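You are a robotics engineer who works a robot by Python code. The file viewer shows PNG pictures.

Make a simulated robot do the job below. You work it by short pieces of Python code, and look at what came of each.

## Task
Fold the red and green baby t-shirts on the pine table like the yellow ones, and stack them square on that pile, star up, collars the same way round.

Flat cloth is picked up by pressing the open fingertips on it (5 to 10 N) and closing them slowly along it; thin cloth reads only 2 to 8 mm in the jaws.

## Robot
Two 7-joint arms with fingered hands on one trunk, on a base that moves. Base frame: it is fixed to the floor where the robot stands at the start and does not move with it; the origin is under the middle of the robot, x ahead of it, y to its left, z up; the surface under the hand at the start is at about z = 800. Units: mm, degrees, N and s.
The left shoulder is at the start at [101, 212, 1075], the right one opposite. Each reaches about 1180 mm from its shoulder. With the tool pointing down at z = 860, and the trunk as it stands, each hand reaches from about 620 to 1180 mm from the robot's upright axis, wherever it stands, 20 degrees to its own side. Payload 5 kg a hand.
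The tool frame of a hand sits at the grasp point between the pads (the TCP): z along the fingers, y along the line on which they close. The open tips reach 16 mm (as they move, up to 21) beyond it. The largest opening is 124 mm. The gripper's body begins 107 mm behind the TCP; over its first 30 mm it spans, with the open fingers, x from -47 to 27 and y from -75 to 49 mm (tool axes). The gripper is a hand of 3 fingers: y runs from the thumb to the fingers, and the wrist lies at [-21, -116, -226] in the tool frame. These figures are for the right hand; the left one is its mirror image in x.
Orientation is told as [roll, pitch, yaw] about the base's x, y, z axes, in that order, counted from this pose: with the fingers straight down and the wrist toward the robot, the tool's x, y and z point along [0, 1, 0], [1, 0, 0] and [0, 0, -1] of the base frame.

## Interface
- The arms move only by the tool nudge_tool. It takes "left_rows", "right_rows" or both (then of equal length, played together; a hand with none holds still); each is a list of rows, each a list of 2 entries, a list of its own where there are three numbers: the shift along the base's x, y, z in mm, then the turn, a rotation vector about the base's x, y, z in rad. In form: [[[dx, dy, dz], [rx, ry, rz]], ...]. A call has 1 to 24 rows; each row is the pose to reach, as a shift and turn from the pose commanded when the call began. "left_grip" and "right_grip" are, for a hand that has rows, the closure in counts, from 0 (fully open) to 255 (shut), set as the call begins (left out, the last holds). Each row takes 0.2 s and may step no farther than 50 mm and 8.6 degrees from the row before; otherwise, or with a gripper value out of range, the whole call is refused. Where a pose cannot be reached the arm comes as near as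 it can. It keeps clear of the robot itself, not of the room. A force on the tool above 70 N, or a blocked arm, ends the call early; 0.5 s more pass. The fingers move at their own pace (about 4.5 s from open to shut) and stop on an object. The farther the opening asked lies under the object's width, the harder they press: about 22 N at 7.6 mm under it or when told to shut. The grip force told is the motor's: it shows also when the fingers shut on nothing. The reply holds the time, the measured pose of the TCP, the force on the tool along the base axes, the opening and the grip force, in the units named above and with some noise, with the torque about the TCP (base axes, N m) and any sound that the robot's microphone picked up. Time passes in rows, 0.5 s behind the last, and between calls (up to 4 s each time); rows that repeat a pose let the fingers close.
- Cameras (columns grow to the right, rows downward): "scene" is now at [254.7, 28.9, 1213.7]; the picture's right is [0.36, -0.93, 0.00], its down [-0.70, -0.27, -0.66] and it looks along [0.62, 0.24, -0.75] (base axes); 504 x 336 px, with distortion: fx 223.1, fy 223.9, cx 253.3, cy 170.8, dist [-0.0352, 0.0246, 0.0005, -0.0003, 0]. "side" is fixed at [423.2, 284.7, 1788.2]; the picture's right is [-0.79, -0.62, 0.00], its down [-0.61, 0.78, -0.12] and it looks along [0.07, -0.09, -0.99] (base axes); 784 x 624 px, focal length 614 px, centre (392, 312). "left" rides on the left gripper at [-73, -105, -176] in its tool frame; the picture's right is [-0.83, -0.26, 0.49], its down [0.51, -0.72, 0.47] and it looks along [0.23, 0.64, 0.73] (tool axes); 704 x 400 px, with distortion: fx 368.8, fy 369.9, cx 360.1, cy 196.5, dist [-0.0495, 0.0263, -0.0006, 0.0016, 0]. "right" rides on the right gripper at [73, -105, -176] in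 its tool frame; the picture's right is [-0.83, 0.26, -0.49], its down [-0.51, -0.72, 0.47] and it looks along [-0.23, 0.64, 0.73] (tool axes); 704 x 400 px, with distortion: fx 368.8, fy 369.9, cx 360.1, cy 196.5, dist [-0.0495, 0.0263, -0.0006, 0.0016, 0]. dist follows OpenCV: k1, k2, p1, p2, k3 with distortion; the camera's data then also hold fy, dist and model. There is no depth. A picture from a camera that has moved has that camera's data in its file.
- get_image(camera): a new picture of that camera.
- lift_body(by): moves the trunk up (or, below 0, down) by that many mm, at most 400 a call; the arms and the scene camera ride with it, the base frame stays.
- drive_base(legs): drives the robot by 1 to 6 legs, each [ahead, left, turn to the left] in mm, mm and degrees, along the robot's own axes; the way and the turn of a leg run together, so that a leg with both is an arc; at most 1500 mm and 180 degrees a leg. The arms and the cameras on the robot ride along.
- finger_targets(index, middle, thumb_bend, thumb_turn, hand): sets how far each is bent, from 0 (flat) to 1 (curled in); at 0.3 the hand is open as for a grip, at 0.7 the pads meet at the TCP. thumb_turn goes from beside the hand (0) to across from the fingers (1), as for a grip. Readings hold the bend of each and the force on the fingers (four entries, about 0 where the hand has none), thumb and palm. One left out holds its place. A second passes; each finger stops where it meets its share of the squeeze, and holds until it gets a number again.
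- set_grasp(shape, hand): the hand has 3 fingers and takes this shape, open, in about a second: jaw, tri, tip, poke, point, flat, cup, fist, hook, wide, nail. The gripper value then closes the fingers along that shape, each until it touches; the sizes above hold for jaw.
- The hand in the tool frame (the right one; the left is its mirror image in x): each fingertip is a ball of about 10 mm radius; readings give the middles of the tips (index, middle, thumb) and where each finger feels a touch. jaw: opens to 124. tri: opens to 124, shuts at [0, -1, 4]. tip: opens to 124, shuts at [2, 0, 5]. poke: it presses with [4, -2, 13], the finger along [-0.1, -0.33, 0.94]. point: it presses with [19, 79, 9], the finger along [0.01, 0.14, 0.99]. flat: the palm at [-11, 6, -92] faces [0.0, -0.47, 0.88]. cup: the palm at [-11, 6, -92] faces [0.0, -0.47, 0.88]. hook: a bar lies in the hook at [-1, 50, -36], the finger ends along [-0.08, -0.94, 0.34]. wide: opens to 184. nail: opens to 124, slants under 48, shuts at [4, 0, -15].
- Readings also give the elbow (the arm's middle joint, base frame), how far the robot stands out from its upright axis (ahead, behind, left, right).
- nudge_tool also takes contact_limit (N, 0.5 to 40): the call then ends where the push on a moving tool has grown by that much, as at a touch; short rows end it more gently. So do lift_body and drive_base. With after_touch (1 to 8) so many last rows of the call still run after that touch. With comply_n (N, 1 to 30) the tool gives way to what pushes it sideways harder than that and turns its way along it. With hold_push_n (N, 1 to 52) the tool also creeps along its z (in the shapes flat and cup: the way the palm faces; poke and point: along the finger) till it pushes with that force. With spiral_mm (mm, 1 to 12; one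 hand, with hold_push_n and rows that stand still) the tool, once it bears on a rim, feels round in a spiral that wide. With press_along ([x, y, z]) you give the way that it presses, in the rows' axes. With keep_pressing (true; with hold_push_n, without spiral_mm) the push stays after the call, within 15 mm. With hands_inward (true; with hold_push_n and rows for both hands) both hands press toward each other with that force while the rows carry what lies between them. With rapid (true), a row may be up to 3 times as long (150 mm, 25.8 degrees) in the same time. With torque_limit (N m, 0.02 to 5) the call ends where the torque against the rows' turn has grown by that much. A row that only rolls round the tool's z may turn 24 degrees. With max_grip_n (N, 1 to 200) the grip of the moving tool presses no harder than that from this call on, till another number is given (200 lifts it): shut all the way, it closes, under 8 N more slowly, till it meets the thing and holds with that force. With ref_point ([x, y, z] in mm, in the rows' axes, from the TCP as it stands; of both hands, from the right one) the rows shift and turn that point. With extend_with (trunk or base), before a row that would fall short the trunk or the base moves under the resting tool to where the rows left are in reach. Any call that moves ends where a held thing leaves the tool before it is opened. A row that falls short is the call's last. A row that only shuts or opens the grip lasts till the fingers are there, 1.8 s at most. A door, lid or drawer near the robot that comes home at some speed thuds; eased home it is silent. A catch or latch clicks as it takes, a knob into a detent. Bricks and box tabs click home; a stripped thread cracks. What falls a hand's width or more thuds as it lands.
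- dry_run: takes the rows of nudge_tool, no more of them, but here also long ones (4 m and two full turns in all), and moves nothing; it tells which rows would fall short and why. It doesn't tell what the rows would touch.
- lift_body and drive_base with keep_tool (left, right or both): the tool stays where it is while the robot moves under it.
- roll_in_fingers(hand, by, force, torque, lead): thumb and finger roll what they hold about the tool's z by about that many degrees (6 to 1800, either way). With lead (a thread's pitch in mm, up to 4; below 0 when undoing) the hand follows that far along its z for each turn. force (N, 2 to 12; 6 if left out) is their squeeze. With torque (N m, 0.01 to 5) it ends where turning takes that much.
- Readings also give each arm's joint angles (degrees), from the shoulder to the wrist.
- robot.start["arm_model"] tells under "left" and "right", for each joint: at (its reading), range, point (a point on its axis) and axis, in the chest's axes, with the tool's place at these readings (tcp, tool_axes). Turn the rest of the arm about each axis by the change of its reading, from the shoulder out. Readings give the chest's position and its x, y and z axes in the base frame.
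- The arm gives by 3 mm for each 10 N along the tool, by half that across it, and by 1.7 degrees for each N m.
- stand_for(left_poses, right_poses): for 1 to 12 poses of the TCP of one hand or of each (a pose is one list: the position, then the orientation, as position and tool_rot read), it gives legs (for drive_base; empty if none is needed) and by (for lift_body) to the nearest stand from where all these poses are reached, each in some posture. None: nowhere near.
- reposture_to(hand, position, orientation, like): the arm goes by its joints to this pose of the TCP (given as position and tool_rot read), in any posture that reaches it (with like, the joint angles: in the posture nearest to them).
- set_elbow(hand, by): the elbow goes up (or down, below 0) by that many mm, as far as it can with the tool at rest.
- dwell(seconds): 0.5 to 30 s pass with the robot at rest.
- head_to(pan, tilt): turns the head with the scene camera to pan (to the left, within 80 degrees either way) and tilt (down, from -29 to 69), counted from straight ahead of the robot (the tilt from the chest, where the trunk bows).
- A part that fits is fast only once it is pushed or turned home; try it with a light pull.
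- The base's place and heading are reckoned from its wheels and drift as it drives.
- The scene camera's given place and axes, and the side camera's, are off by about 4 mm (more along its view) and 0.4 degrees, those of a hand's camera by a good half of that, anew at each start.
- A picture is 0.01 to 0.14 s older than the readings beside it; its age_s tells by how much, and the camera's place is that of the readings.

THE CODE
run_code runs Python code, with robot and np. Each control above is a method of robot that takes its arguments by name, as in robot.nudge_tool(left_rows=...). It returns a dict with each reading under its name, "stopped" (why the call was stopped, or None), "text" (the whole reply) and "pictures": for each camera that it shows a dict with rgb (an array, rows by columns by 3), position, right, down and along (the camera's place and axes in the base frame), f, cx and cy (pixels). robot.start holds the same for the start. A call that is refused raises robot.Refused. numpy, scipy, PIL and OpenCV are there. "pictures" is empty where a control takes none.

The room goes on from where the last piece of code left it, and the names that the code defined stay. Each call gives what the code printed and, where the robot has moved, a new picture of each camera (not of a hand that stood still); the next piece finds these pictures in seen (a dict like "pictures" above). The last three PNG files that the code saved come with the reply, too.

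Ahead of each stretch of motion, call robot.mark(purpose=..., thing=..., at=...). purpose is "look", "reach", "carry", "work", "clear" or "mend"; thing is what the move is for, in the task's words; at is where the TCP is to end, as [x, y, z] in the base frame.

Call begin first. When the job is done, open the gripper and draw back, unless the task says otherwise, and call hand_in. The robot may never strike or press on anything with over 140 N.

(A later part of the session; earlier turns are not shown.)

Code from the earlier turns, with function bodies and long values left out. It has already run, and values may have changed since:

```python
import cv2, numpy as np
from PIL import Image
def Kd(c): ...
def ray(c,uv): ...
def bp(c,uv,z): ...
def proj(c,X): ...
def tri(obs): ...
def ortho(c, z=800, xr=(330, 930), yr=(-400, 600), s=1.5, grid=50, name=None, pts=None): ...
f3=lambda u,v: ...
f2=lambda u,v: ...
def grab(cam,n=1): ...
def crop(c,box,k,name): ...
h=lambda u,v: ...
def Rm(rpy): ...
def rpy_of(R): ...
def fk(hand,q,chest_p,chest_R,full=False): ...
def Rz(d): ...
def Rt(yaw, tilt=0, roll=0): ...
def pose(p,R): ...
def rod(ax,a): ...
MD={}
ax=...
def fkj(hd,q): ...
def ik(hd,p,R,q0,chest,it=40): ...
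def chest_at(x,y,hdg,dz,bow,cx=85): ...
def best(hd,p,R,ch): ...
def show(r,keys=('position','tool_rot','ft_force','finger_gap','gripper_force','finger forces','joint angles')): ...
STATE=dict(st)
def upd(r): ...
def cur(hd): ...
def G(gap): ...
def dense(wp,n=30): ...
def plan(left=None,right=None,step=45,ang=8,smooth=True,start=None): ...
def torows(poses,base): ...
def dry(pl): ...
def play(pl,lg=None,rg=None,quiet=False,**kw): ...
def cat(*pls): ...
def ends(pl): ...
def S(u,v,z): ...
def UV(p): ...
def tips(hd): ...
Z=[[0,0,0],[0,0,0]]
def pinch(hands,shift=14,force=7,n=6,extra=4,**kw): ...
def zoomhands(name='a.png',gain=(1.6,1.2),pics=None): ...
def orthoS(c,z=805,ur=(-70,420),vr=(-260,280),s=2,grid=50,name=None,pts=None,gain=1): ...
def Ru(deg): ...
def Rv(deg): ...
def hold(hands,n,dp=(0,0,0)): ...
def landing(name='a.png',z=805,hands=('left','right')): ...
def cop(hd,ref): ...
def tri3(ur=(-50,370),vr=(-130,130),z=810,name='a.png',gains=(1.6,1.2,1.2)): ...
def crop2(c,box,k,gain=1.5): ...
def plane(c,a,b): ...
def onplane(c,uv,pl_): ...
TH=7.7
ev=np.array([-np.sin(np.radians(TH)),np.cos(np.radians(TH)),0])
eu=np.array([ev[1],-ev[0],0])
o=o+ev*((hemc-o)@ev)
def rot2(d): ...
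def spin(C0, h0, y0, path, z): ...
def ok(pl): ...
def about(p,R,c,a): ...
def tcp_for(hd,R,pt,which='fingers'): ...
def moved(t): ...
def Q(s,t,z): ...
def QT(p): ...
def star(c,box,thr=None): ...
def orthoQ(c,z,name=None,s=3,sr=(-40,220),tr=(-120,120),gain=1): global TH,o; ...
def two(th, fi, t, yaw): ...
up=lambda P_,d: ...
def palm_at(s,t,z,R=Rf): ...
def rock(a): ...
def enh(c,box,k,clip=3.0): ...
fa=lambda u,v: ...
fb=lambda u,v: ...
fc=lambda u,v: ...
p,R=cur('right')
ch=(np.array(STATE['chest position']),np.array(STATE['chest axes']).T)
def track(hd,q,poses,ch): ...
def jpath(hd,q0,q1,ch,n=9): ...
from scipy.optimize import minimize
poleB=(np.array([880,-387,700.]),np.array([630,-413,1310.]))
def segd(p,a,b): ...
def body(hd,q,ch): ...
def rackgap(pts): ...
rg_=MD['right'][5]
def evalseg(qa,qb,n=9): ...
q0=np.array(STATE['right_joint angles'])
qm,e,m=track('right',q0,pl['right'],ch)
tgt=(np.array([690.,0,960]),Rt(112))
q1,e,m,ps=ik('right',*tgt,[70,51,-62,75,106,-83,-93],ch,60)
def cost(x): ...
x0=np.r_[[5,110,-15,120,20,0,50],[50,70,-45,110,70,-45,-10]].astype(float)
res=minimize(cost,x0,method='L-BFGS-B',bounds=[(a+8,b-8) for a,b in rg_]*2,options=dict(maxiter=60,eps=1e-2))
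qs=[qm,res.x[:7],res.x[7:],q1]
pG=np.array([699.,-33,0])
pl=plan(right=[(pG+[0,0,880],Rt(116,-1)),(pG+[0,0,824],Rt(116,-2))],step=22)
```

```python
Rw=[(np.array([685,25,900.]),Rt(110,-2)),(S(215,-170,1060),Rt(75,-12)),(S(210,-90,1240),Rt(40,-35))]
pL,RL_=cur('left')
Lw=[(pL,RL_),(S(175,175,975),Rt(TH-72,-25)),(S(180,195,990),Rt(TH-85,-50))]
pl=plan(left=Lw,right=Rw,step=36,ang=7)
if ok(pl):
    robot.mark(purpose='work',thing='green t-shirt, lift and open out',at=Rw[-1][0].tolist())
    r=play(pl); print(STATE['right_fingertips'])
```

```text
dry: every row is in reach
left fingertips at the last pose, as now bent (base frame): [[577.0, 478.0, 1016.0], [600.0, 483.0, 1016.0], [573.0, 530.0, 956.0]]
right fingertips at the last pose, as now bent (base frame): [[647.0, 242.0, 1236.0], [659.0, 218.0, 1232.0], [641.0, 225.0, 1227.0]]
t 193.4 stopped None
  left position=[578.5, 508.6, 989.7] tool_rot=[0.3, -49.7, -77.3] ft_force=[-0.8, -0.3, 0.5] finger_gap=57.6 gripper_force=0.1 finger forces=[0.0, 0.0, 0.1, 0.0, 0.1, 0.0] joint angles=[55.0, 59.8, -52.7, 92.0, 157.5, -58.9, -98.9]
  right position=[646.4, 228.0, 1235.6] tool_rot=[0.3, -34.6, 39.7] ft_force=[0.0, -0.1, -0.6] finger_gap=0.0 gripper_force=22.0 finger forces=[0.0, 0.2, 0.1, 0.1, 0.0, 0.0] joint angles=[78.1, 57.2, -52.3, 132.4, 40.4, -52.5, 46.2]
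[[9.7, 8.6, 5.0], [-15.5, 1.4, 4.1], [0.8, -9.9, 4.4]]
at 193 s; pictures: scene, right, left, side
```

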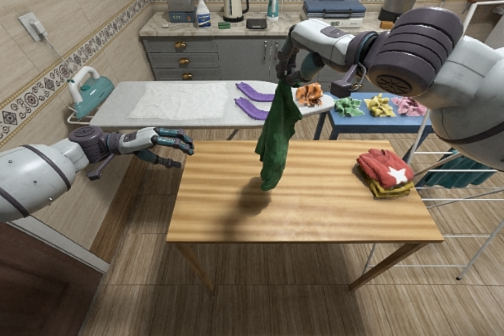

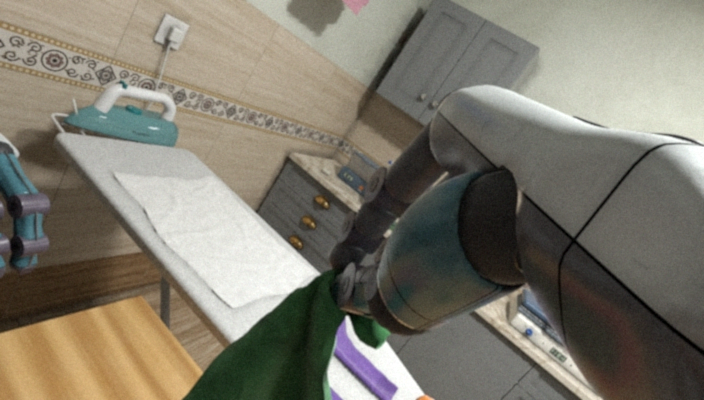

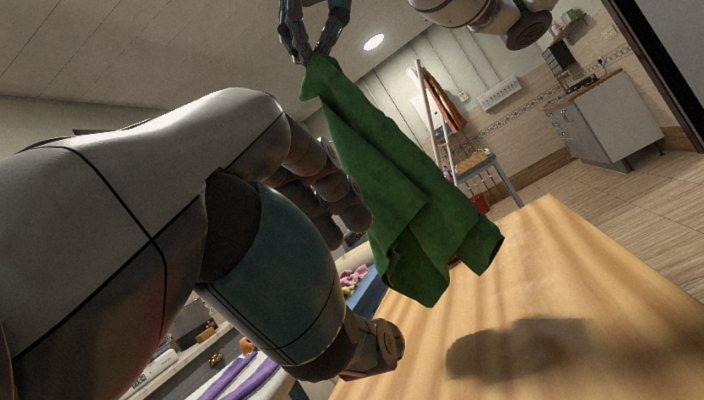

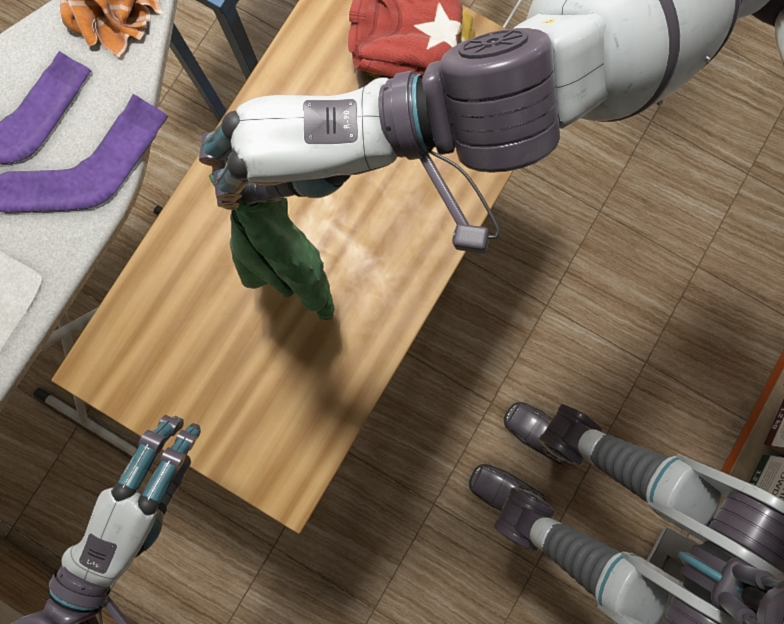

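```python
cl=grab('left',8); cn=grab('scene',8); cs=grab('side',6)
Image.fromarray(crop2(cl,(280,30,520,320),4,2.6)).save('a.png')
Image.fromarray(crop2(cn,(235,65,320,200),8,2.2)).save('b.png')
Image.fromarray(crop2(cs,(215,185,345,330),7,2.0)).save('c.png')
```

```text
at 198 s; pictures: a.png, b.png, c.png
```

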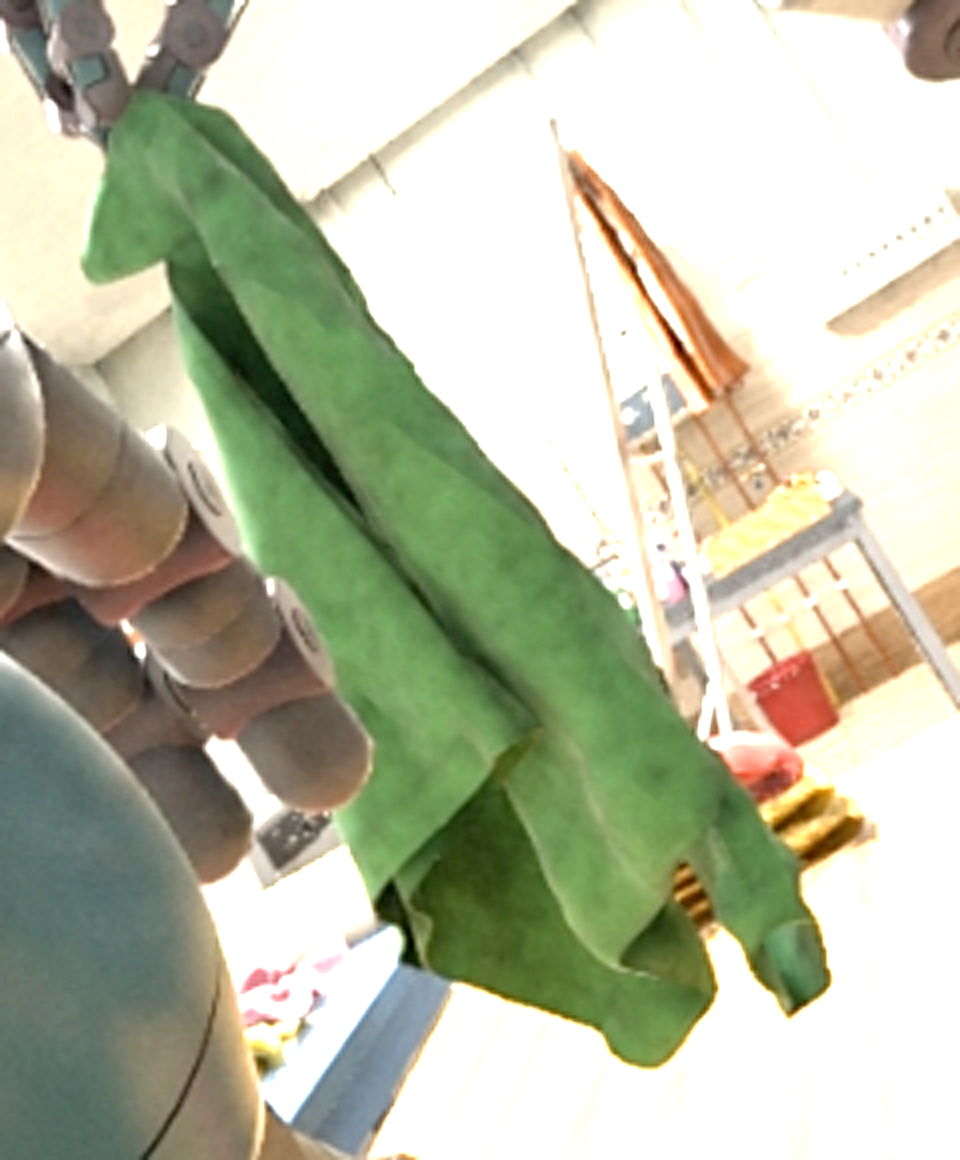

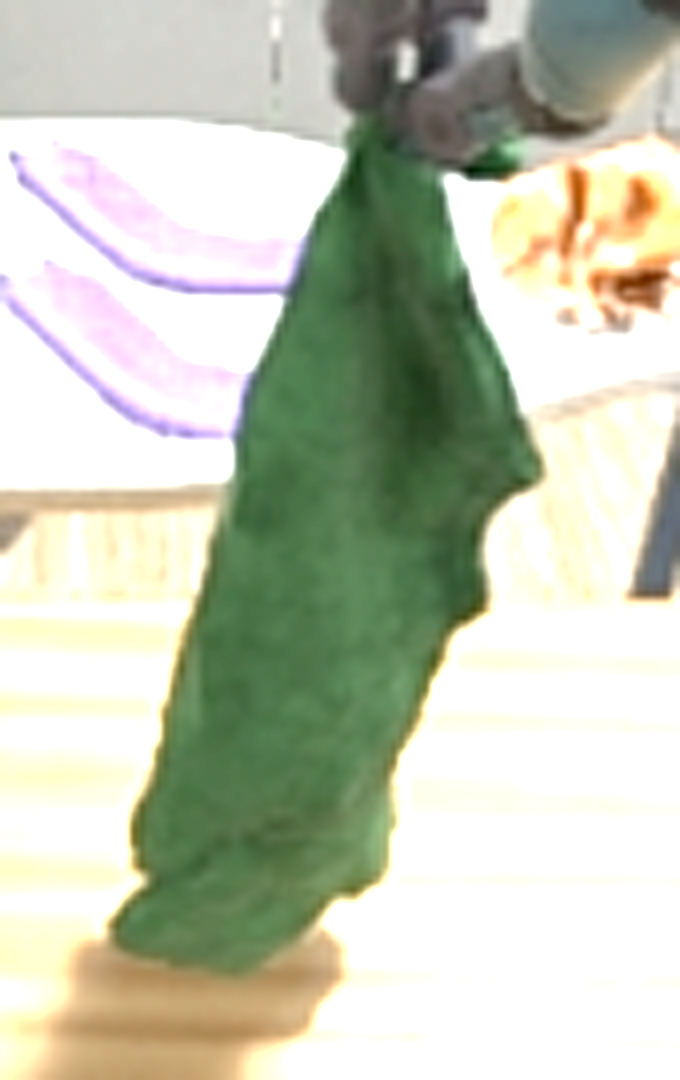

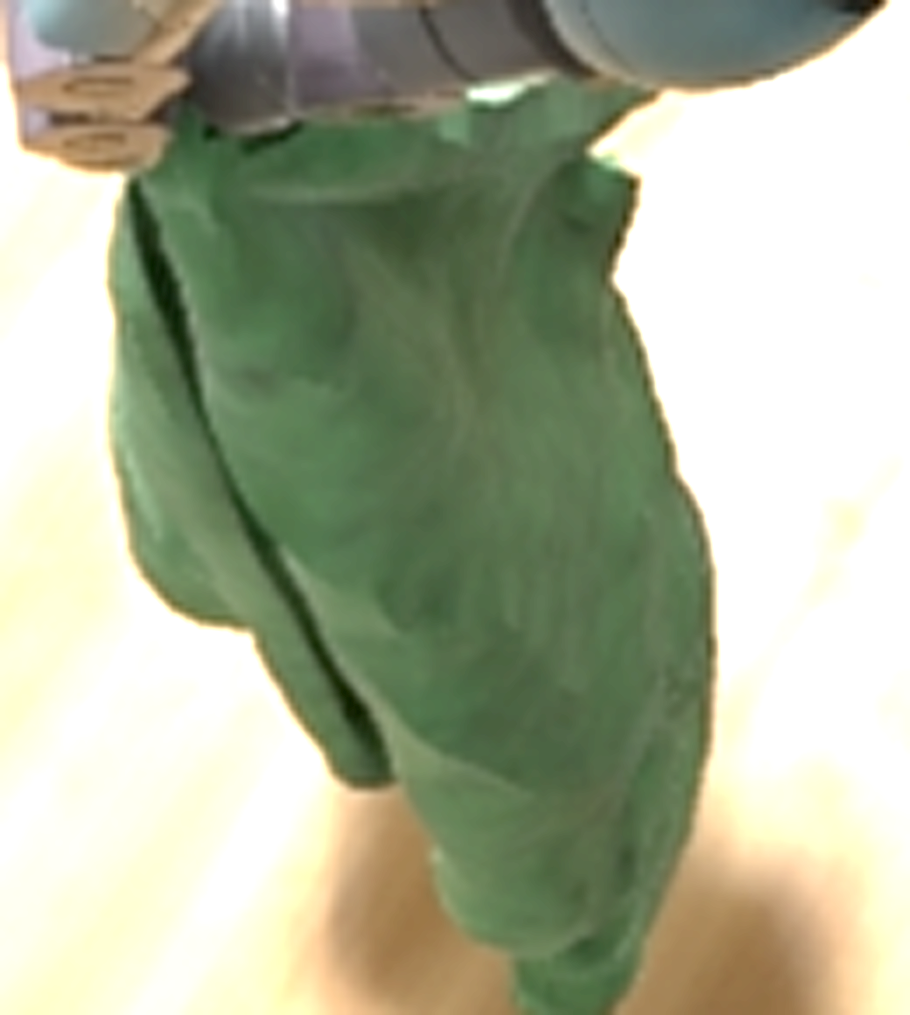

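```python
fL=lambda u,v:(280+(u+.5)/4-.5,30+(v+.5)/4-.5); fN=lambda u,v:(235+(u+.5)/8-.5,65+(v+.5)/8-.5); fS=lambda u,v:(215+(u+.5)/7-.5,185+(v+.5)/7-.5)
def epi(c1,uv,c2,zs):
    return proj(c2,[bp(c1,uv,z) for z in zs])
def gm(c):
    a=c['rgb'].astype(int); return ((a[...,1]>a[...,0]+6)&(a[...,1]>a[...,2]+4)).astype(np.uint8)
# visual hull of the green cloth from the three views
def hull(cams,ur,vr,zr,d=4):
    U,V,W=np.meshgrid(np.arange(*ur,d),np.arange(*vr,d),np.arange(*zr,d),indexing='ij')
    X=o[None,None,None,:]*[1,1,0]+U[...,None]*eu+V[...,None]*ev+W[...,None]*np.array([0,0,1.])
    keep=np.ones(U.shape,bool)
    for c,m in cams:
        uv=np.nan_to_num(proj(c,X),nan=-1).round().astype(int); H,Wd=m.shape
        ins=(uv[...,0]>=0)&(uv[...,0]<Wd)&(uv[...,1]>=0)&(uv[...,1]<H)
        keep&=~ins|(m[np.clip(uv[...,1],0,H-1),np.clip(uv[...,0],0,Wd-1)]>0)
    return U[keep],V[keep],W[keep]
k3=np.ones((3,3),np.uint8)
for nm,a,b in [('cuff underarm corner',(110,935),(790,1012)),('cuff top corner',(245,970),(828,985)),('armpit',(148,880),(690,865))]:
    X,e=tri([(cn,fN(*a)),(cl,fL(*b))]); print(nm,UV(X).round(0),X[2],e)
for nm,a,b in [('collar tip 1',(541,478),(660,95)),('collar tip 2',(487,610),(637,180))]:
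    X,e=tri([(cn,fN(*a)),(cs,fS(*b))]); print(nm,UV(X).round(0),X[2],e)
print('tcp',UV(cur('right')[0]))
hu,hv,hz=hull([(cn,cv2.dilate(gm(cn),k3)),(cl,cv2.dilate(gm(cl),k3)),(cs,cv2.dilate(gm(cs),k3))],(60,330),(-200,60),(810,1060))
for z in range(830,1050,20):
    m=(hz>=z)&(hz<z+5)
    if m.any(): print(z,'u',hu[m].min(),hu[m].max(),'v',hv[m].min(),hv[m].max())
Image.fromarray(crop2(cl,(420,190,520,310),9,2.6)).save('a.png')
```

```text
cuff underarm corner [162.   9.] 893.8 [5.5 5.5]
cuff top corner [158. -48.] 876.1 [4.9 4.9]
armpit [165.  -8.] 933.6 [1.5 1.5]
collar tip 1 [ 181. -135.] 1122.2 [0. 0.]
collar tip 2 [ 196. -132.] 1050.9 [2. 2.]
tcp [210.09425274 -91.63279402]
850 u 228 236 v -116 -108
870 u 164 244 v -120 -40
890 u 156 264 v -120 -8
910 u 148 292 v -136 4
930 u 144 296 v -136 4
950 u 144 292 v -132 0
970 u 144 288 v -132 0
990 u 144 272 v -132 -4
1010 u 144 260 v -140 -4
1030 u 152 256 v -136 -12
at 198 s; pictures: a.png
```

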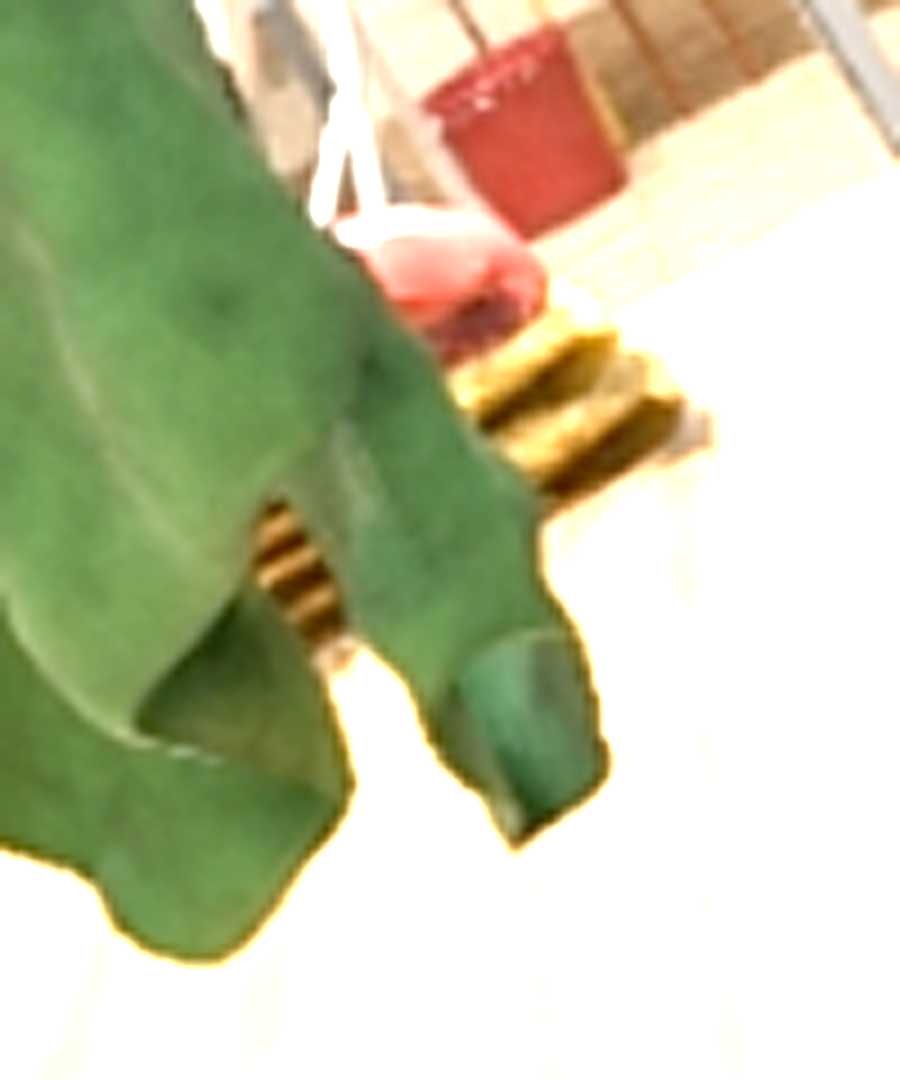

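```python
from PIL import Image
cs={k:grab(k,3) for k in ['scene','side','left','right']}
im=Image.new('RGB',(1408,800))
im.paste(Image.fromarray(cs['left']['rgb'].astype('uint8')),(0,0)); im.paste(Image.fromarray(cs['right']['rgb'].astype('uint8')),(704,0))
im.paste(Image.fromarray(cs['scene']['rgb'].astype('uint8')),(0,400))
im.save('a.png')
Image.fromarray(cs['side']['rgb'].astype('uint8')).resize((1568,1248),Image.LANCZOS).save('b.png')
Image.fromarray(cs['scene']['rgb'].astype('uint8')).resize((1512,1008),Image.LANCZOS).save('c.png')
```

```text
at 198 s; pictures: a.png, b.png, c.png
```

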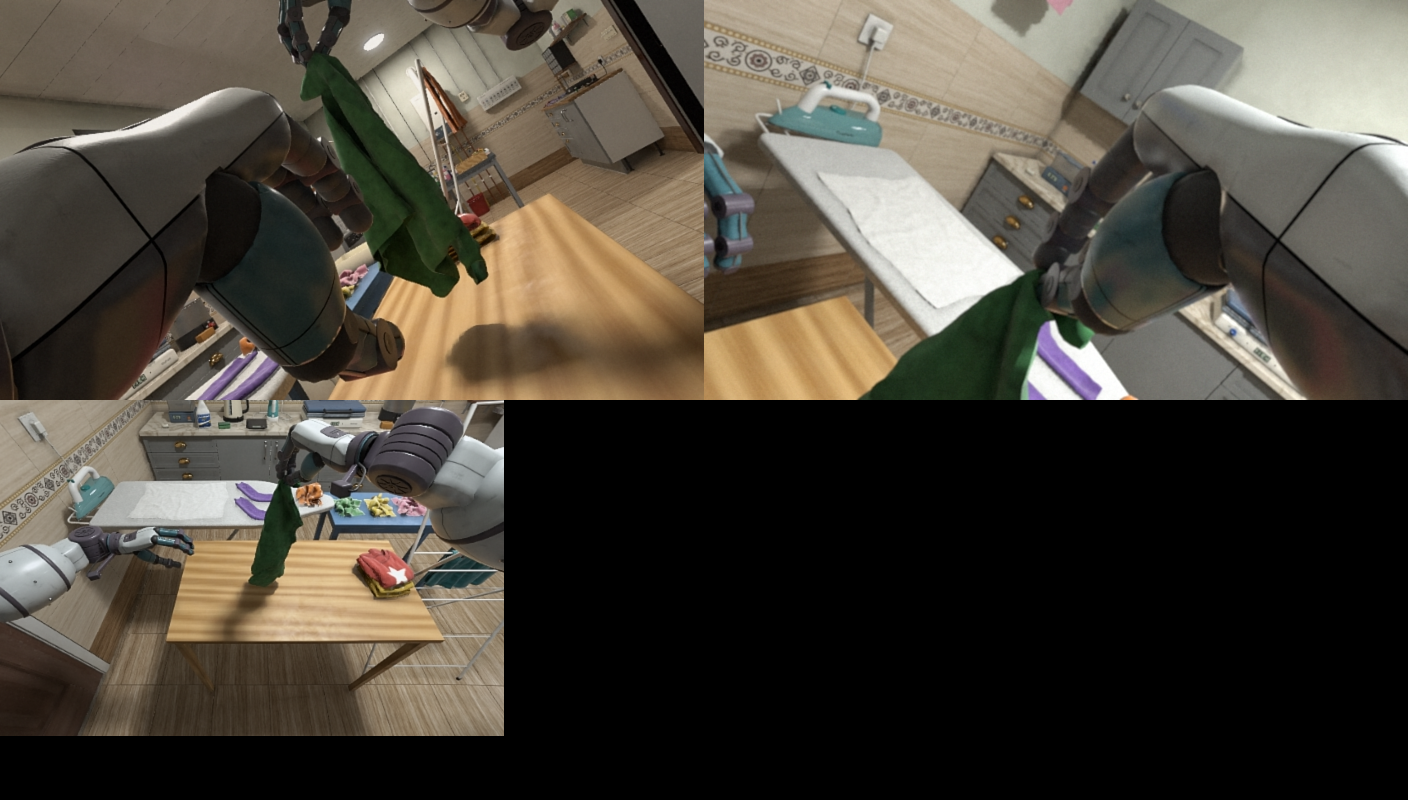

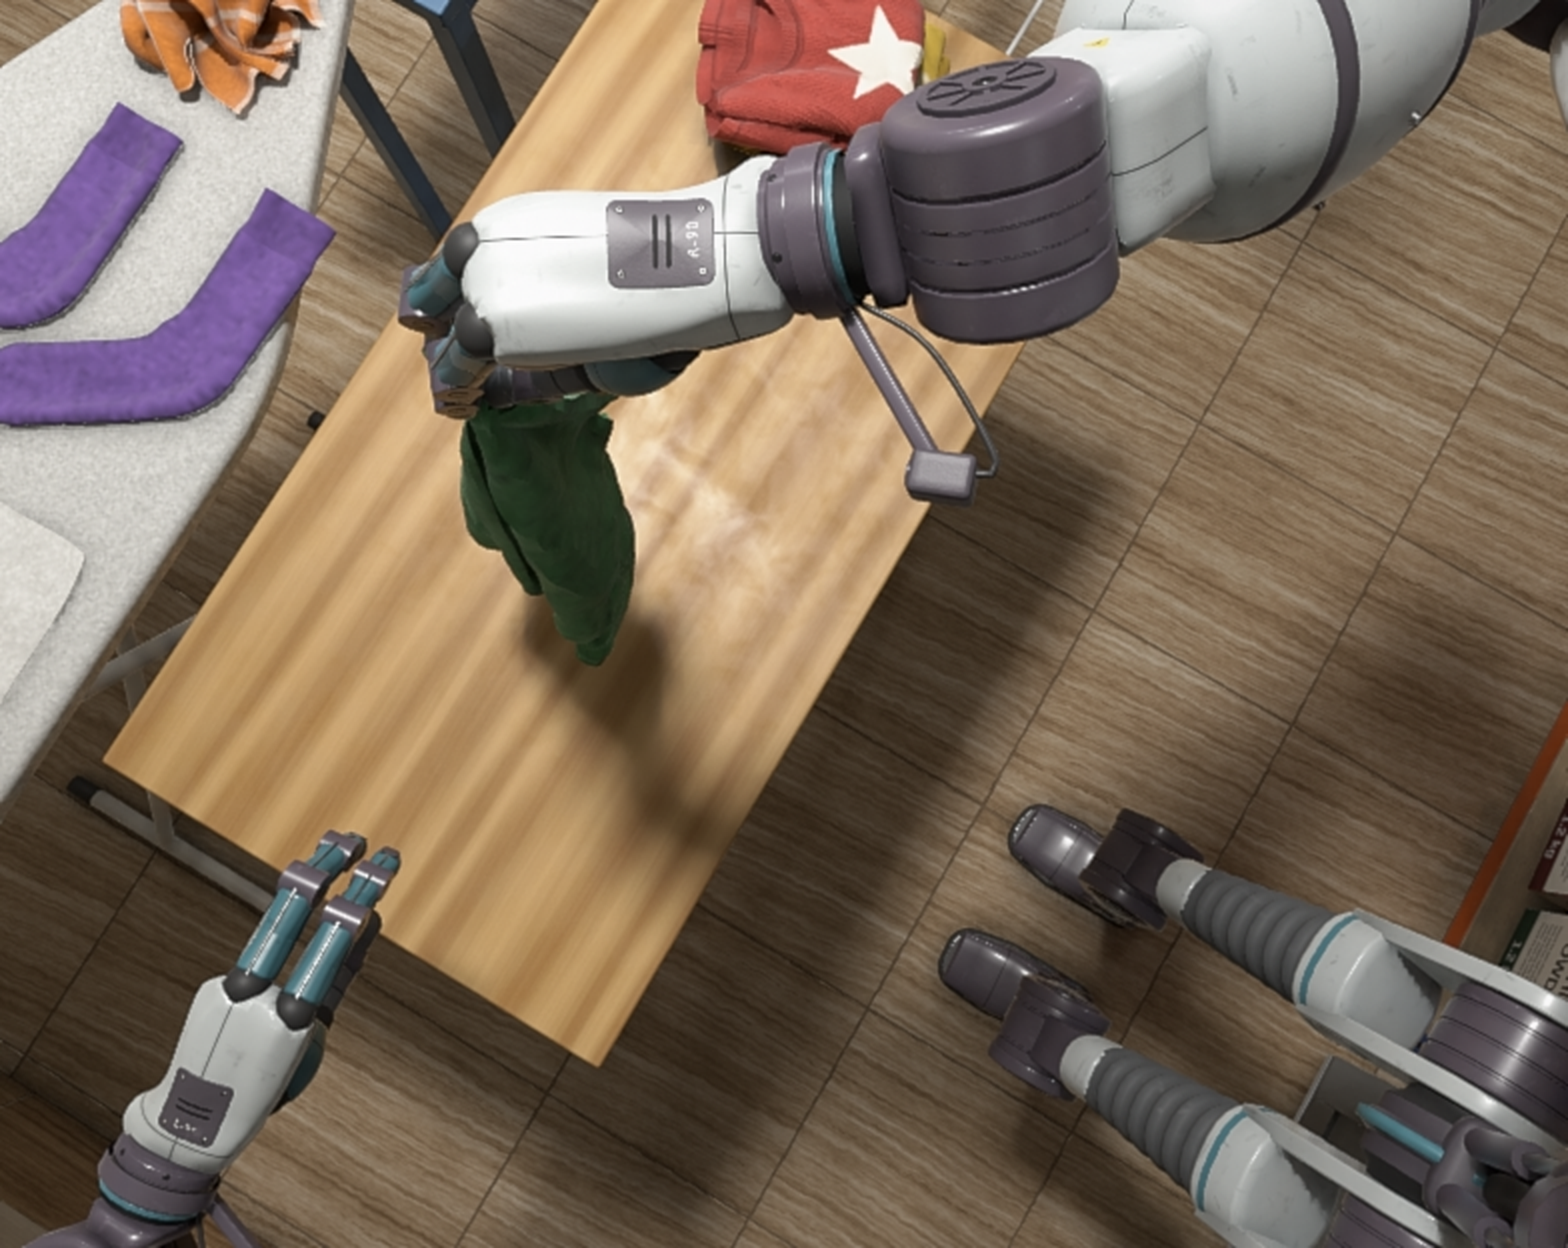

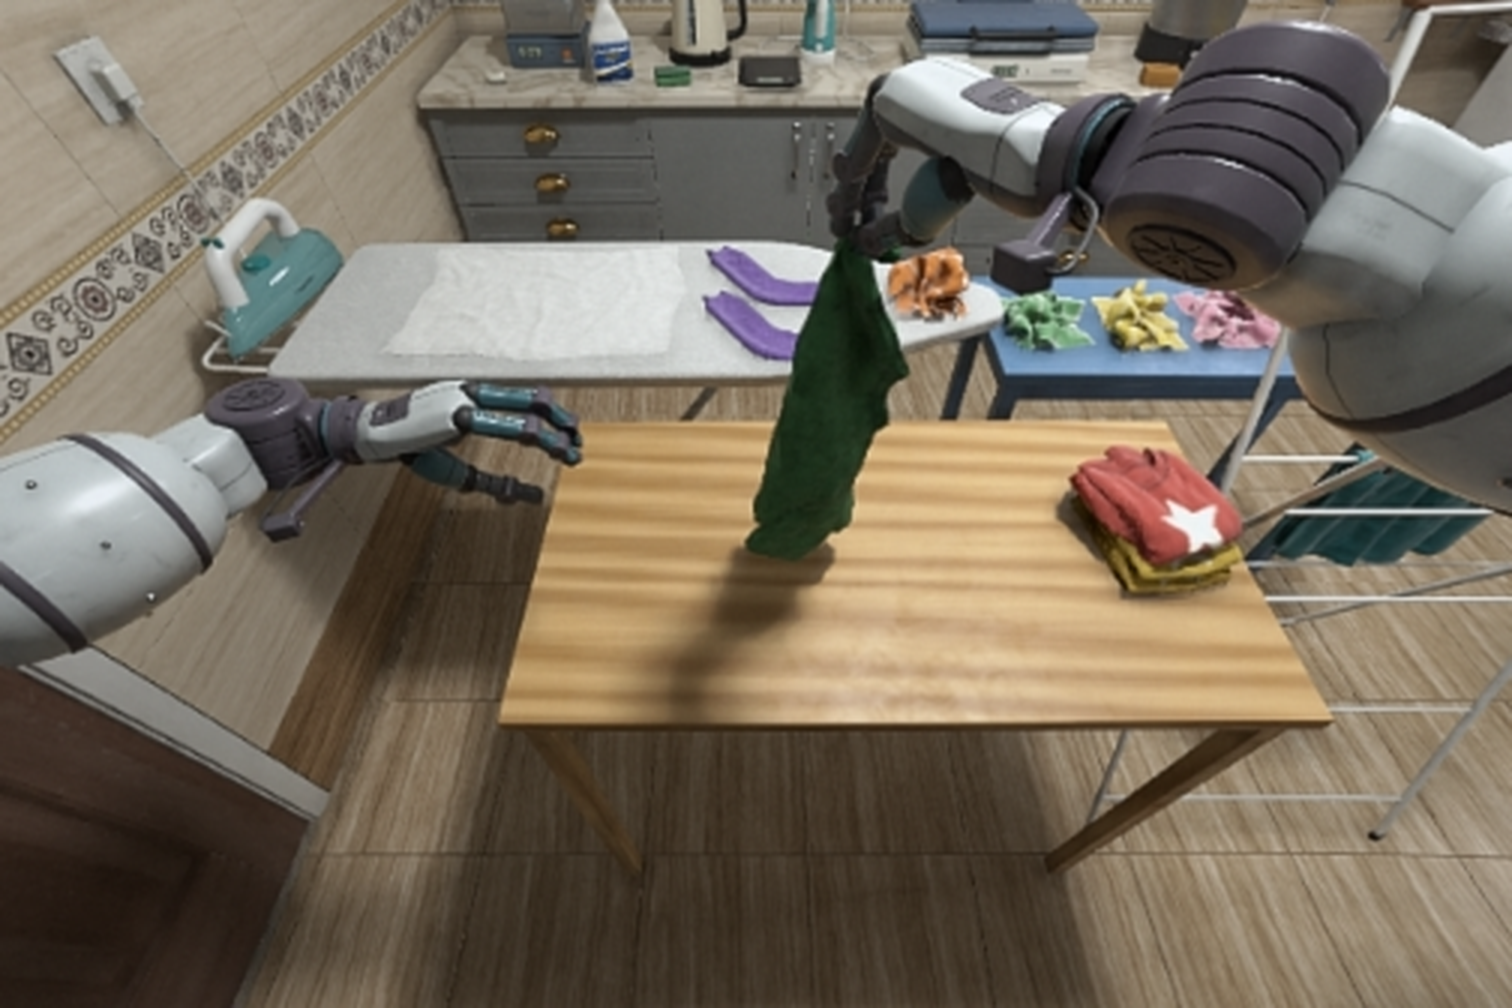

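```python
def big(c,box,k,g=2.2):
    x0,y0,x1,y1=box
    im=cv2.resize(c['rgb'][y0:y1,x0:x1].astype(np.float32),None,fx=k,fy=k,interpolation=cv2.INTER_CUBIC)
    return np.clip(255*(np.clip(im,0,255)/255*g)**0.9,0,255).astype(np.uint8)
cs={k:grab(k,8) for k in ['scene','side','left']}
a=big(cs['left'],(280,30,510,310),3.5); b=big(cs['scene'],(235,65,315,195),7.5,2.6); c=big(cs['side'],(215,190,335,340),4)
H=max(x.shape[0] for x in (a,b,c))
Image.fromarray(np.hstack([np.pad(x,((0,H-x.shape[0]),(0,0),(0,0))) for x in (a,b,c)])).save('a.png')
print(MD['right'][5], MD['left'][5])
ch=(np.array(STATE['chest position'],float),np.array(STATE['chest axes'],float).T) if 'ch' not in globals() else ch
print(ch, STATE['chest position'],STATE['chest axes'])
for yaw,tilt in [(10,-35),(-10,-35),(-30,-35),(-50,-35),(-50,-20),(-30,-20),(-30,0)]:
    pl=plan(right=[(S(200,-110,1230),Rt(yaw,tilt))])
    q,e,m=track('right',STATE['right_joint angles'],pl['right'],ch); print(yaw,tilt,q.round(0),round(e,3),round(m))
```

```text
[[ -66.  170.]
 [ -23.  147.]
 [-147.  147.]
 [   2.  144.]
 [-164.  164.]
 [-115.  115.]
 [-172.  172.]] [[ -66.  170.]
 [ -23.  147.]
 [-147.  147.]
 [   2.  144.]
 [-164.  164.]
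 [-115.  115.]
 [-172.  172.]]
(array([   7.1,  226. , 1334.5]), array([[ 9.459e-01, -1.337e-01,  2.958e-01],
       [ 1.276e-01,  9.910e-01,  4.000e-02],
       [-2.984e-01, -1.000e-04,  9.544e-01]])) [6.7, 225.8, 1334.9] [[0.9463, 0.1276, -0.297], [-0.1336, 0.991, 0.0001], [0.2944, 0.0396, 0.9549]]
10 -35 [ 79.  46. -55. 139.  15. -92.  66.] 0.0 5
-10 -35 [  83.   35.  -61.  136.    4. -115.   72.] 0.04 0
-30 -35 [  84.   24.  -64.  129.   -8. -115.   72.] 0.549 0
-50 -35 [  59.   -5.  -37.  116.  -69. -115.   33.] 0.186 0
-50 -20 [ 135.   24. -111.  115.   74. -115.  138.] 0.045 0
-30 -20 [ 110.   33.  -82.  125.   43. -115.  108.] 0.257 0
-30 0 [ 109.   36.  -75.  117.   62. -115.  106.] 0.081 0
at 198 s; pictures: a.png
```

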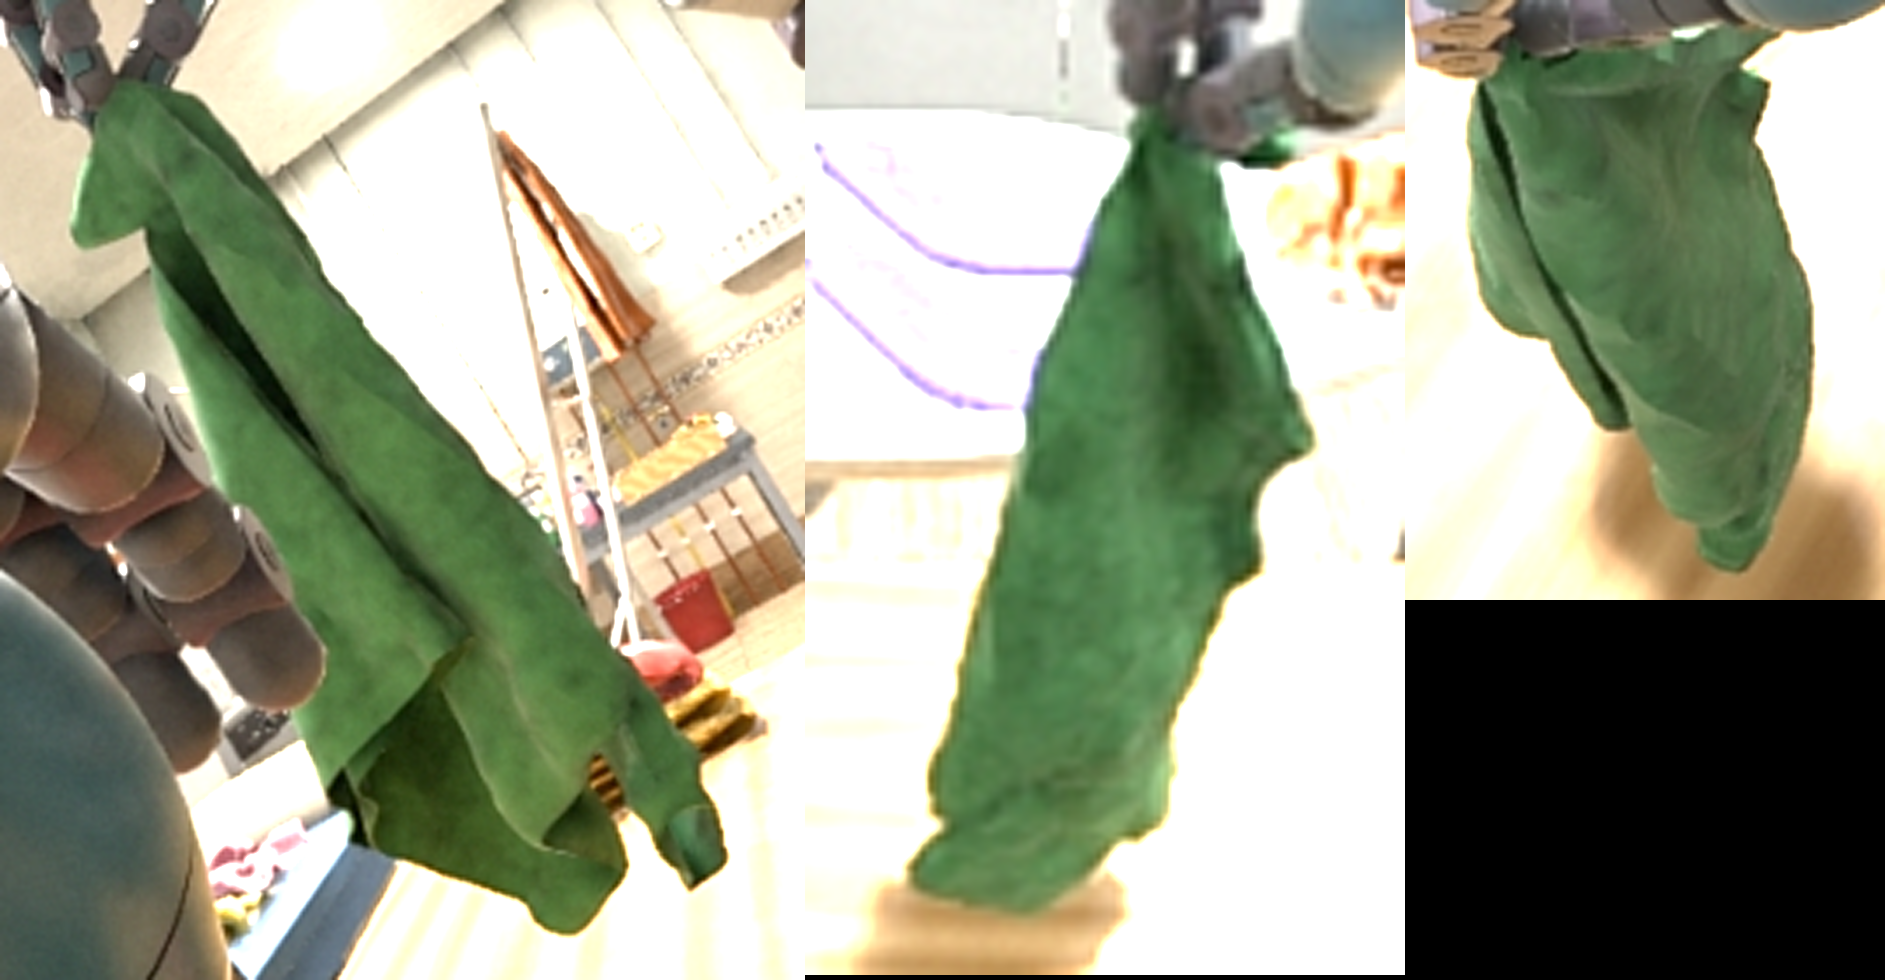

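```python
print(STATE['trunk travel left (down, up)'])
T,A,J,ps=fkj('right',STATE['right_joint angles']); print('j7 axis in tool',(A.T@J[3:,6]).round(2))
for (u,v,z) in [(210,-120,1236),(210,-200,1236),(280,-150,1236),(150,-150,1236)]:
  for yaw in (-20,-40,-60):
    out=[]
    for tilt in (-35,-15,0,15):
        pl=plan(right=[(S(u,v,z),Rt(yaw,tilt))])
        q,e,m=track('right',STATE['right_joint angles'],pl['right']+pl['right'][-1:]*2,ch); out.append(f"{tilt}: e{e:.2f} m{m:.0f} {q.round(0).astype(int).tolist()}")
    print((u,v,z),yaw,*out,sep='\n    ')
```

```text
[-514.0, 50.0]
j7 axis in tool [0.  0.6 0.8]
(210, -120, 1236)
    -20
    -35: e0.25 m0 [86, 32, -64, 132, 2, -115, 75]
    -15: e0.05 m0 [106, 38, -75, 125, 44, -115, 96]
    0: e0.01 m0 [104, 38, -68, 118, 57, -115, 93]
    15: e0.00 m0 [102, 38, -63, 110, 70, -115, 90]
(210, -120, 1236)
    -40
    -35: e0.13 m0 [59, 0, -36, 121, -57, -115, 32]
    -15: e0.01 m0 [128, 32, -101, 118, 65, -115, 124]
    0: e0.01 m0 [119, 36, -87, 114, 70, -115, 117]
    15: e0.00 m0 [111, 38, -75, 108, 77, -115, 112]
(210, -120, 1236)
    -60
    -35: e0.00 m0 [56, -15, -27, 109, -84, -115, 32]
    -15: e0.00 m0 [137, 23, -113, 109, 83, -115, 142]
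    0: e0.00 m0 [129, 31, -99, 108, 84, -115, 138]
    15: e0.00 m0 [118, 37, -84, 106, 86, -115, 134]
(210, -200, 1236)
    -20
    -35: e0.08 m0 [83, 43, -59, 135, 6, -115, 75]
    -15: e0.03 m0 [95, 46, -62, 128, 38, -115, 84]
    0: e0.01 m0 [97, 46, -59, 120, 54, -115, 84]
    15: e0.00 m0 [98, 45, -58, 111, 68, -115, 82]
(210, -200, 1236)
    -40
    -35: e0.55 m0 [78, 27, -54, 128, -18, -115, 63]
    -15: e0.03 m0 [124, 42, -96, 122, 58, -115, 116]
    0: e0.01 m0 [115, 45, -82, 117, 66, -115, 110]
    15: e0.01 m0 [108, 46, -71, 110, 75, -115, 105]
(210, -200, 1236)
    -60
    -35: e0.00 m0 [56, -7, -24, 115, -77, -115, 30]
    -15: e0.00 m0 [138, 33, -114, 114, 77, -115, 137]
    0: e0.00 m0 [128, 40, -99, 111, 79, -115, 131]
    15: e0.01 m0 [117, 45, -83, 108, 83, -115, 127]
(280, -150, 1236)
    -20
    -35: e0.00 m0 [84, 34, -60, 123, 2, -115, 72]
    -15: e0.02 m0 [93, 36, -60, 116, 31, -115, 78]
    0: e0.00 m0 [96, 36, -58, 108, 47, -115, 79]
    15: e0.00 m0 [98, 35, -58, 99, 62, -115, 78]
(280, -150, 1236)
    -40
    -35: e0.28 m0 [73, 16, -46, 114, -31, -115, 53]
    -15: e0.05 m0 [118, 34, -90, 109, 52, -115, 110]
    0: e0.02 m0 [112, 36, -79, 104, 60, -115, 105]
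    15: e0.01 m0 [107, 36, -70, 98, 69, -115, 101]
(280, -150, 1236)
    -60
    -35: e0.00 m0 [62, -9, -25, 101, -74, -115, 38]
    -15: e0.00 m0 [132, 25, -110, 100, 74, -115, 132]
    0: e0.00 m0 [124, 32, -96, 98, 76, -115, 127]
    15: e0.00 m0 [115, 36, -81, 95, 78, -115, 123]
(150, -150, 1236)
    -20
    -35: e0.38 m0 [93, 38, -71, 142, 11, -115, 85]
    -15: e0.04 m0 [112, 44, -80, 134, 51, -115, 103]
    0: e0.01 m0 [107, 45, -70, 127, 63, -115, 98]
    15: e0.00 m0 [103, 44, -64, 119, 75, -115, 94]
(150, -150, 1236)
    -40
    -35: e0.87 m0 [77, 17, -58, 136, -32, -115, 53]
    -15: e0.00 m0 [133, 36, -104, 128, 70, -115, 130]
    0: e0.00 m0 [123, 42, -89, 123, 75, -115, 122]
    15: e0.00 m0 [112, 44, -76, 118, 82, -115, 117]
(150, -150, 1236)
    -60
    -35: e0.00 m0 [52, -14, -28, 120, -88, -115, 25]
    -15: e0.00 m0 [141, 27, -115, 119, 87, -115, 148]
    0: e0.00 m0 [132, 37, -101, 118, 88, -115, 142]
    15: e0.00 m0 [120, 43, -85, 116, 90, -115, 138]
at 198 s; pictures: none, as the robot has not moved
```

```python
def Rside(yaz,down=0):
    # y horizontal at azimuth yaz, z at azimuth yaz-90, pitched down
    y=np.array([np.cos(np.radians(yaz)),np.sin(np.radians(yaz)),0]); h=np.array([y[1],-y[0],0])
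    z=h*np.cos(np.radians(down))+np.array([0,0,-1.])*np.sin(np.radians(down))
    return np.stack([np.cross(y,z),y,z],1)
for (u,v,z) in [(180,-60,910),(180,-130,910),(250,-100,910)]:
  for yaz in (150,130,110,90):
    out=[]
    for dn in (0,25,45):
        R=Rside(yaz,dn)
        pl=plan(left=[(S(u,v,z)-R[:,2]*70,R),(S(u,v,z),R)])
        q,e,m=track('left',STATE['left_joint angles'],pl['left']+pl['left'][-1:]*2,ch); out.append(f"{dn}: e{e:.2f} m{m:.0f} {q.round(0).astype(int).tolist()}")
    print((u,v,z),yaz,*out,sep='\n    ')
```

```text
(180, -60, 910)
    150
    0: e1.78 m0 [41, -23, 44, 69, 164, -98, -165]
    25: e0.00 m1 [106, -22, -142, 64, 104, -114, -115]
    45: e0.00 m2 [105, -10, -124, 71, 98, -113, -122]
(180, -60, 910)
    130
    0: e1.56 m0 [22, -23, 27, 78, 164, -73, -160]
    25: e2.01 m0 [21, -23, 26, 98, 164, -55, -172]
    45: e0.00 m3 [106, -6, -123, 85, 83, -112, -130]
(180, -60, 910)
    110
    0: e1.31 m0 [7, -23, 15, 91, 164, -47, -150]
    25: e1.78 m0 [9, -23, 18, 108, 164, -29, -172]
    45: e0.00 m0 [24, -23, -32, 97, 105, 102, -53]
(180, -60, 910)
    90
    0: e0.92 m0 [-2, -23, 5, 102, 164, -23, -133]
    25: e0.00 m0 [7, -23, -28, 107, 98, 61, -48]
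    45: e0.00 m0 [15, -23, -29, 108, 111, 82, -70]
(180, -130, 910)
    150
    0: e1.81 m0 [41, -23, 43, 62, 164, -105, -166]
    25: e0.24 m0 [101, -23, -141, 51, 102, -115, -120]
    45: e0.00 m2 [104, -19, -127, 60, 102, -113, -126]
(180, -130, 910)
    130
    0: e1.61 m0 [23, -23, 26, 71, 164, -79, -161]
    25: e2.02 m0 [18, -23, 24, 92, 164, -59, -172]
    45: e0.00 m3 [105, -15, -124, 75, 86, -112, -132]
(180, -130, 910)
    110
    0: e1.37 m0 [6, -23, 12, 85, 164, -53, -152]
    25: e1.78 m0 [4, -23, 14, 102, 164, -34, -172]
    45: e0.00 m0 [30, -23, -39, 89, 110, 110, -46]
(180, -130, 910)
    90
    0: e1.05 m0 [-3, -23, 2, 97, 164, -29, -138]
    25: e1.48 m0 [-3, -23, 7, 114, 153, -6, -152]
    45: e0.00 m0 [19, -23, -36, 101, 110, 89, -63]
(250, -100, 910)
    150
    0: e2.25 m0 [52, -23, 55, 78, 164, -99, -169]
    25: e0.20 m0 [98, -23, -143, 41, 95, -115, -131]
    45: e0.00 m2 [103, -19, -129, 50, 97, -113, -137]
(250, -100, 910)
    130
    0: e1.77 m0 [35, -23, 36, 72, 164, -78, -166]
    25: e2.26 m0 [31, -23, 31, 97, 164, -59, -172]
    45: e0.00 m4 [104, -12, -123, 68, 80, -111, -141]
(250, -100, 910)
    110
    0: e1.54 m0 [20, -23, 22, 85, 164, -49, -158]
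    25: e2.07 m0 [22, -23, 23, 108, 164, -32, -172]
    45: e0.00 m0 [36, -23, -33, 83, 113, 105, -47]
(250, -100, 910)
    90
    0: e1.17 m0 [10, -23, 12, 96, 164, -23, -141]
    25: e0.00 m0 [18, -23, -28, 95, 100, 66, -45]
    45: e0.00 m0 [26, -23, -29, 96, 114, 85, -65]
at 198 s; pictures: none, as the robot has not moved
```

```python
import time; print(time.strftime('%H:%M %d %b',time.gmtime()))
for (u,v,z) in [(180,-40,920),(180,40,920),(180,120,920)]:
  for yaz in (170,150,130,110):
    out=[]
    for dn in (0,25):
        R=Rside(yaz,dn)
        pl=plan(left=[(S(90,150,960),Rt(TH,-50)),(S(u,v,z)-R[:,2]*70,R),(S(u,v,z),R)])
        q,e,m=track('left',STATE['left_joint angles'],pl['left']+pl['left'][-1:]*2,ch); out.append(f"{dn}: e{e:.2f} m{m:.0f} {q.round(0).astype(int).tolist()}")
    print((u,v,z),yaz,*out,sep='   ')
def lp(x,y): return (280+x/3.5-.36,30+y/3.5-.36)
def sp(x,y): return (235+(x-805)/7.5-.43,65+y/7.5-.43)
U,V,W=hull([(cs[k],gm(cs[k])) for k in ('left','scene','side')],(100,340),(-160,60),(840,1080),d=3)
import matplotlib; matplotlib.use('Agg'); import matplotlib.pyplot as plt
fig,ax=plt.subplots(2,4,figsize=(16,8))
for a_,z in zip(ax.flat,(864,879,894,909,924,945,975,1020)):
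    m=np.abs(W-z)<2; a_.plot(V[m],U[m],'s',ms=4); a_.set_xlim(60,-160); a_.set_ylim(100,340); a_.set_title(z); a_.grid(); a_.set_aspect(1)
plt.tight_layout(); plt.savefig('a.png',dpi=90)
```

```text
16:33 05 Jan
(180, -40, 920)   170   0: e0.77 m0 [49, -23, 7, 44, 61, 115, 11]   25: e0.78 m0 [46, -23, -1, 59, 78, 115, -6]
(180, -40, 920)   150   0: e0.29 m0 [37, -23, -21, 57, 73, 115, 3]   25: e0.35 m0 [36, -23, -21, 70, 87, 115, -16]
(180, -40, 920)   130   0: e0.00 m0 [26, -23, -31, 74, 74, 104, -4]   25: e0.00 m0 [28, -23, -33, 84, 93, 110, -26]
(180, -40, 920)   110   0: e0.00 m0 [12, -23, -27, 89, 69, 75, -5]   25: e0.00 m0 [16, -23, -31, 98, 91, 85, -36]
(180, 40, 920)   170   0: e0.50 m0 [44, -23, 3, 53, 63, 115, 7]   25: e0.54 m0 [43, -23, -1, 67, 78, 115, -10]
(180, 40, 920)   150   0: e0.04 m0 [33, -23, -20, 68, 73, 115, -2]   25: e0.13 m0 [33, -23, -20, 79, 87, 115, -21]
(180, 40, 920)   130   0: e0.00 m0 [20, -23, -22, 84, 70, 92, -5]   25: e0.00 m1 [23, -22, -25, 93, 89, 100, -31]
(180, 40, 920)   110   0: e0.00 m0 [8, -23, -19, 97, 68, 64, -6]   25: e0.00 m0 [11, -23, -23, 106, 92, 75, -41]
(180, 120, 920)   170   0: e0.26 m0 [41, -23, 2, 62, 65, 115, 3]   25: e0.32 m0 [40, -23, 0, 74, 80, 115, -15]
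(180, 120, 920)   150   0: e0.00 m2 [29, -21, -15, 77, 72, 108, -4]   25: e0.00 m1 [31, -22, -17, 87, 88, 113, -25]
(180, 120, 920)   130   0: e0.00 m1 [16, -22, -14, 91, 69, 82, -6]   25: e0.00 m1 [19, -22, -18, 100, 89, 91, -35]
(180, 120, 920)   110   0: e0.00 m3 [7, -20, -14, 103, 72, 58, -8]   25: e0.00 m0 [9, -23, -15, 112, 96, 67, -46]
Traceback (most recent call last):
  File "code81", line 13, in <module>
    import matplotlib; matplotlib.use('Agg'); import matplotlib.pyplot as plt
    ^^^^^^^^^^^^^^^^^
ModuleNotFoundError: No module named 'matplotlib'
at 198 s; pictures: none, as the robot has not moved
```

```python
def slices(U,V,W,zs,ur,vr,name='a.png',k=2):
    ims=[]
    for z in zs:
        im=np.full((int((ur[1]-ur[0])*k),int((vr[1]-vr[0])*k),3),255,np.uint8)
        for x in range(int(np.ceil(ur[0]/50))*50,ur[1],50): cv2.line(im,(0,int((ur[1]-x)*k)),(im.shape[1],int((ur[1]-x)*k)),(200,200,200)); cv2.putText(im,str(x),(2,int((ur[1]-x)*k)-2),0,.4,(0,0,0))
        for y in range(int(np.ceil(vr[0]/50))*50,vr[1],50): cv2.line(im,(int((vr[1]-y)*k),0),(int((vr[1]-y)*k),im.shape[0]),(200,200,200)); cv2.putText(im,str(y),(int((vr[1]-y)*k)+2,12),0,.4,(0,0,0))
        m=np.abs(W-z)<2
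        for u,v in zip(U[m],V[m]): cv2.circle(im,(int((vr[1]-v)*k),int((ur[1]-u)*k)),3,(0,140,0),-1)
        cv2.putText(im,f'z{z}',(30,im.shape[0]-10),0,.7,(200,0,0),2); im[:,-1]=0; im[-1]=0; ims.append(im)
    h=len(ims)//2
    Image.fromarray(np.vstack([np.hstack(ims[:h]),np.hstack(ims[h:])])).save(name)
U,V,W=hull([(cs[k],gm(cs[k])) for k in ('left','scene','side')],(100,340),(-160,60),(840,1080),d=3)
slices(U,V,W,(864,879,894,909,924,945,975,1020),(100,340),(-160,60))
```

```text
at 198 s; pictures: a.png
```

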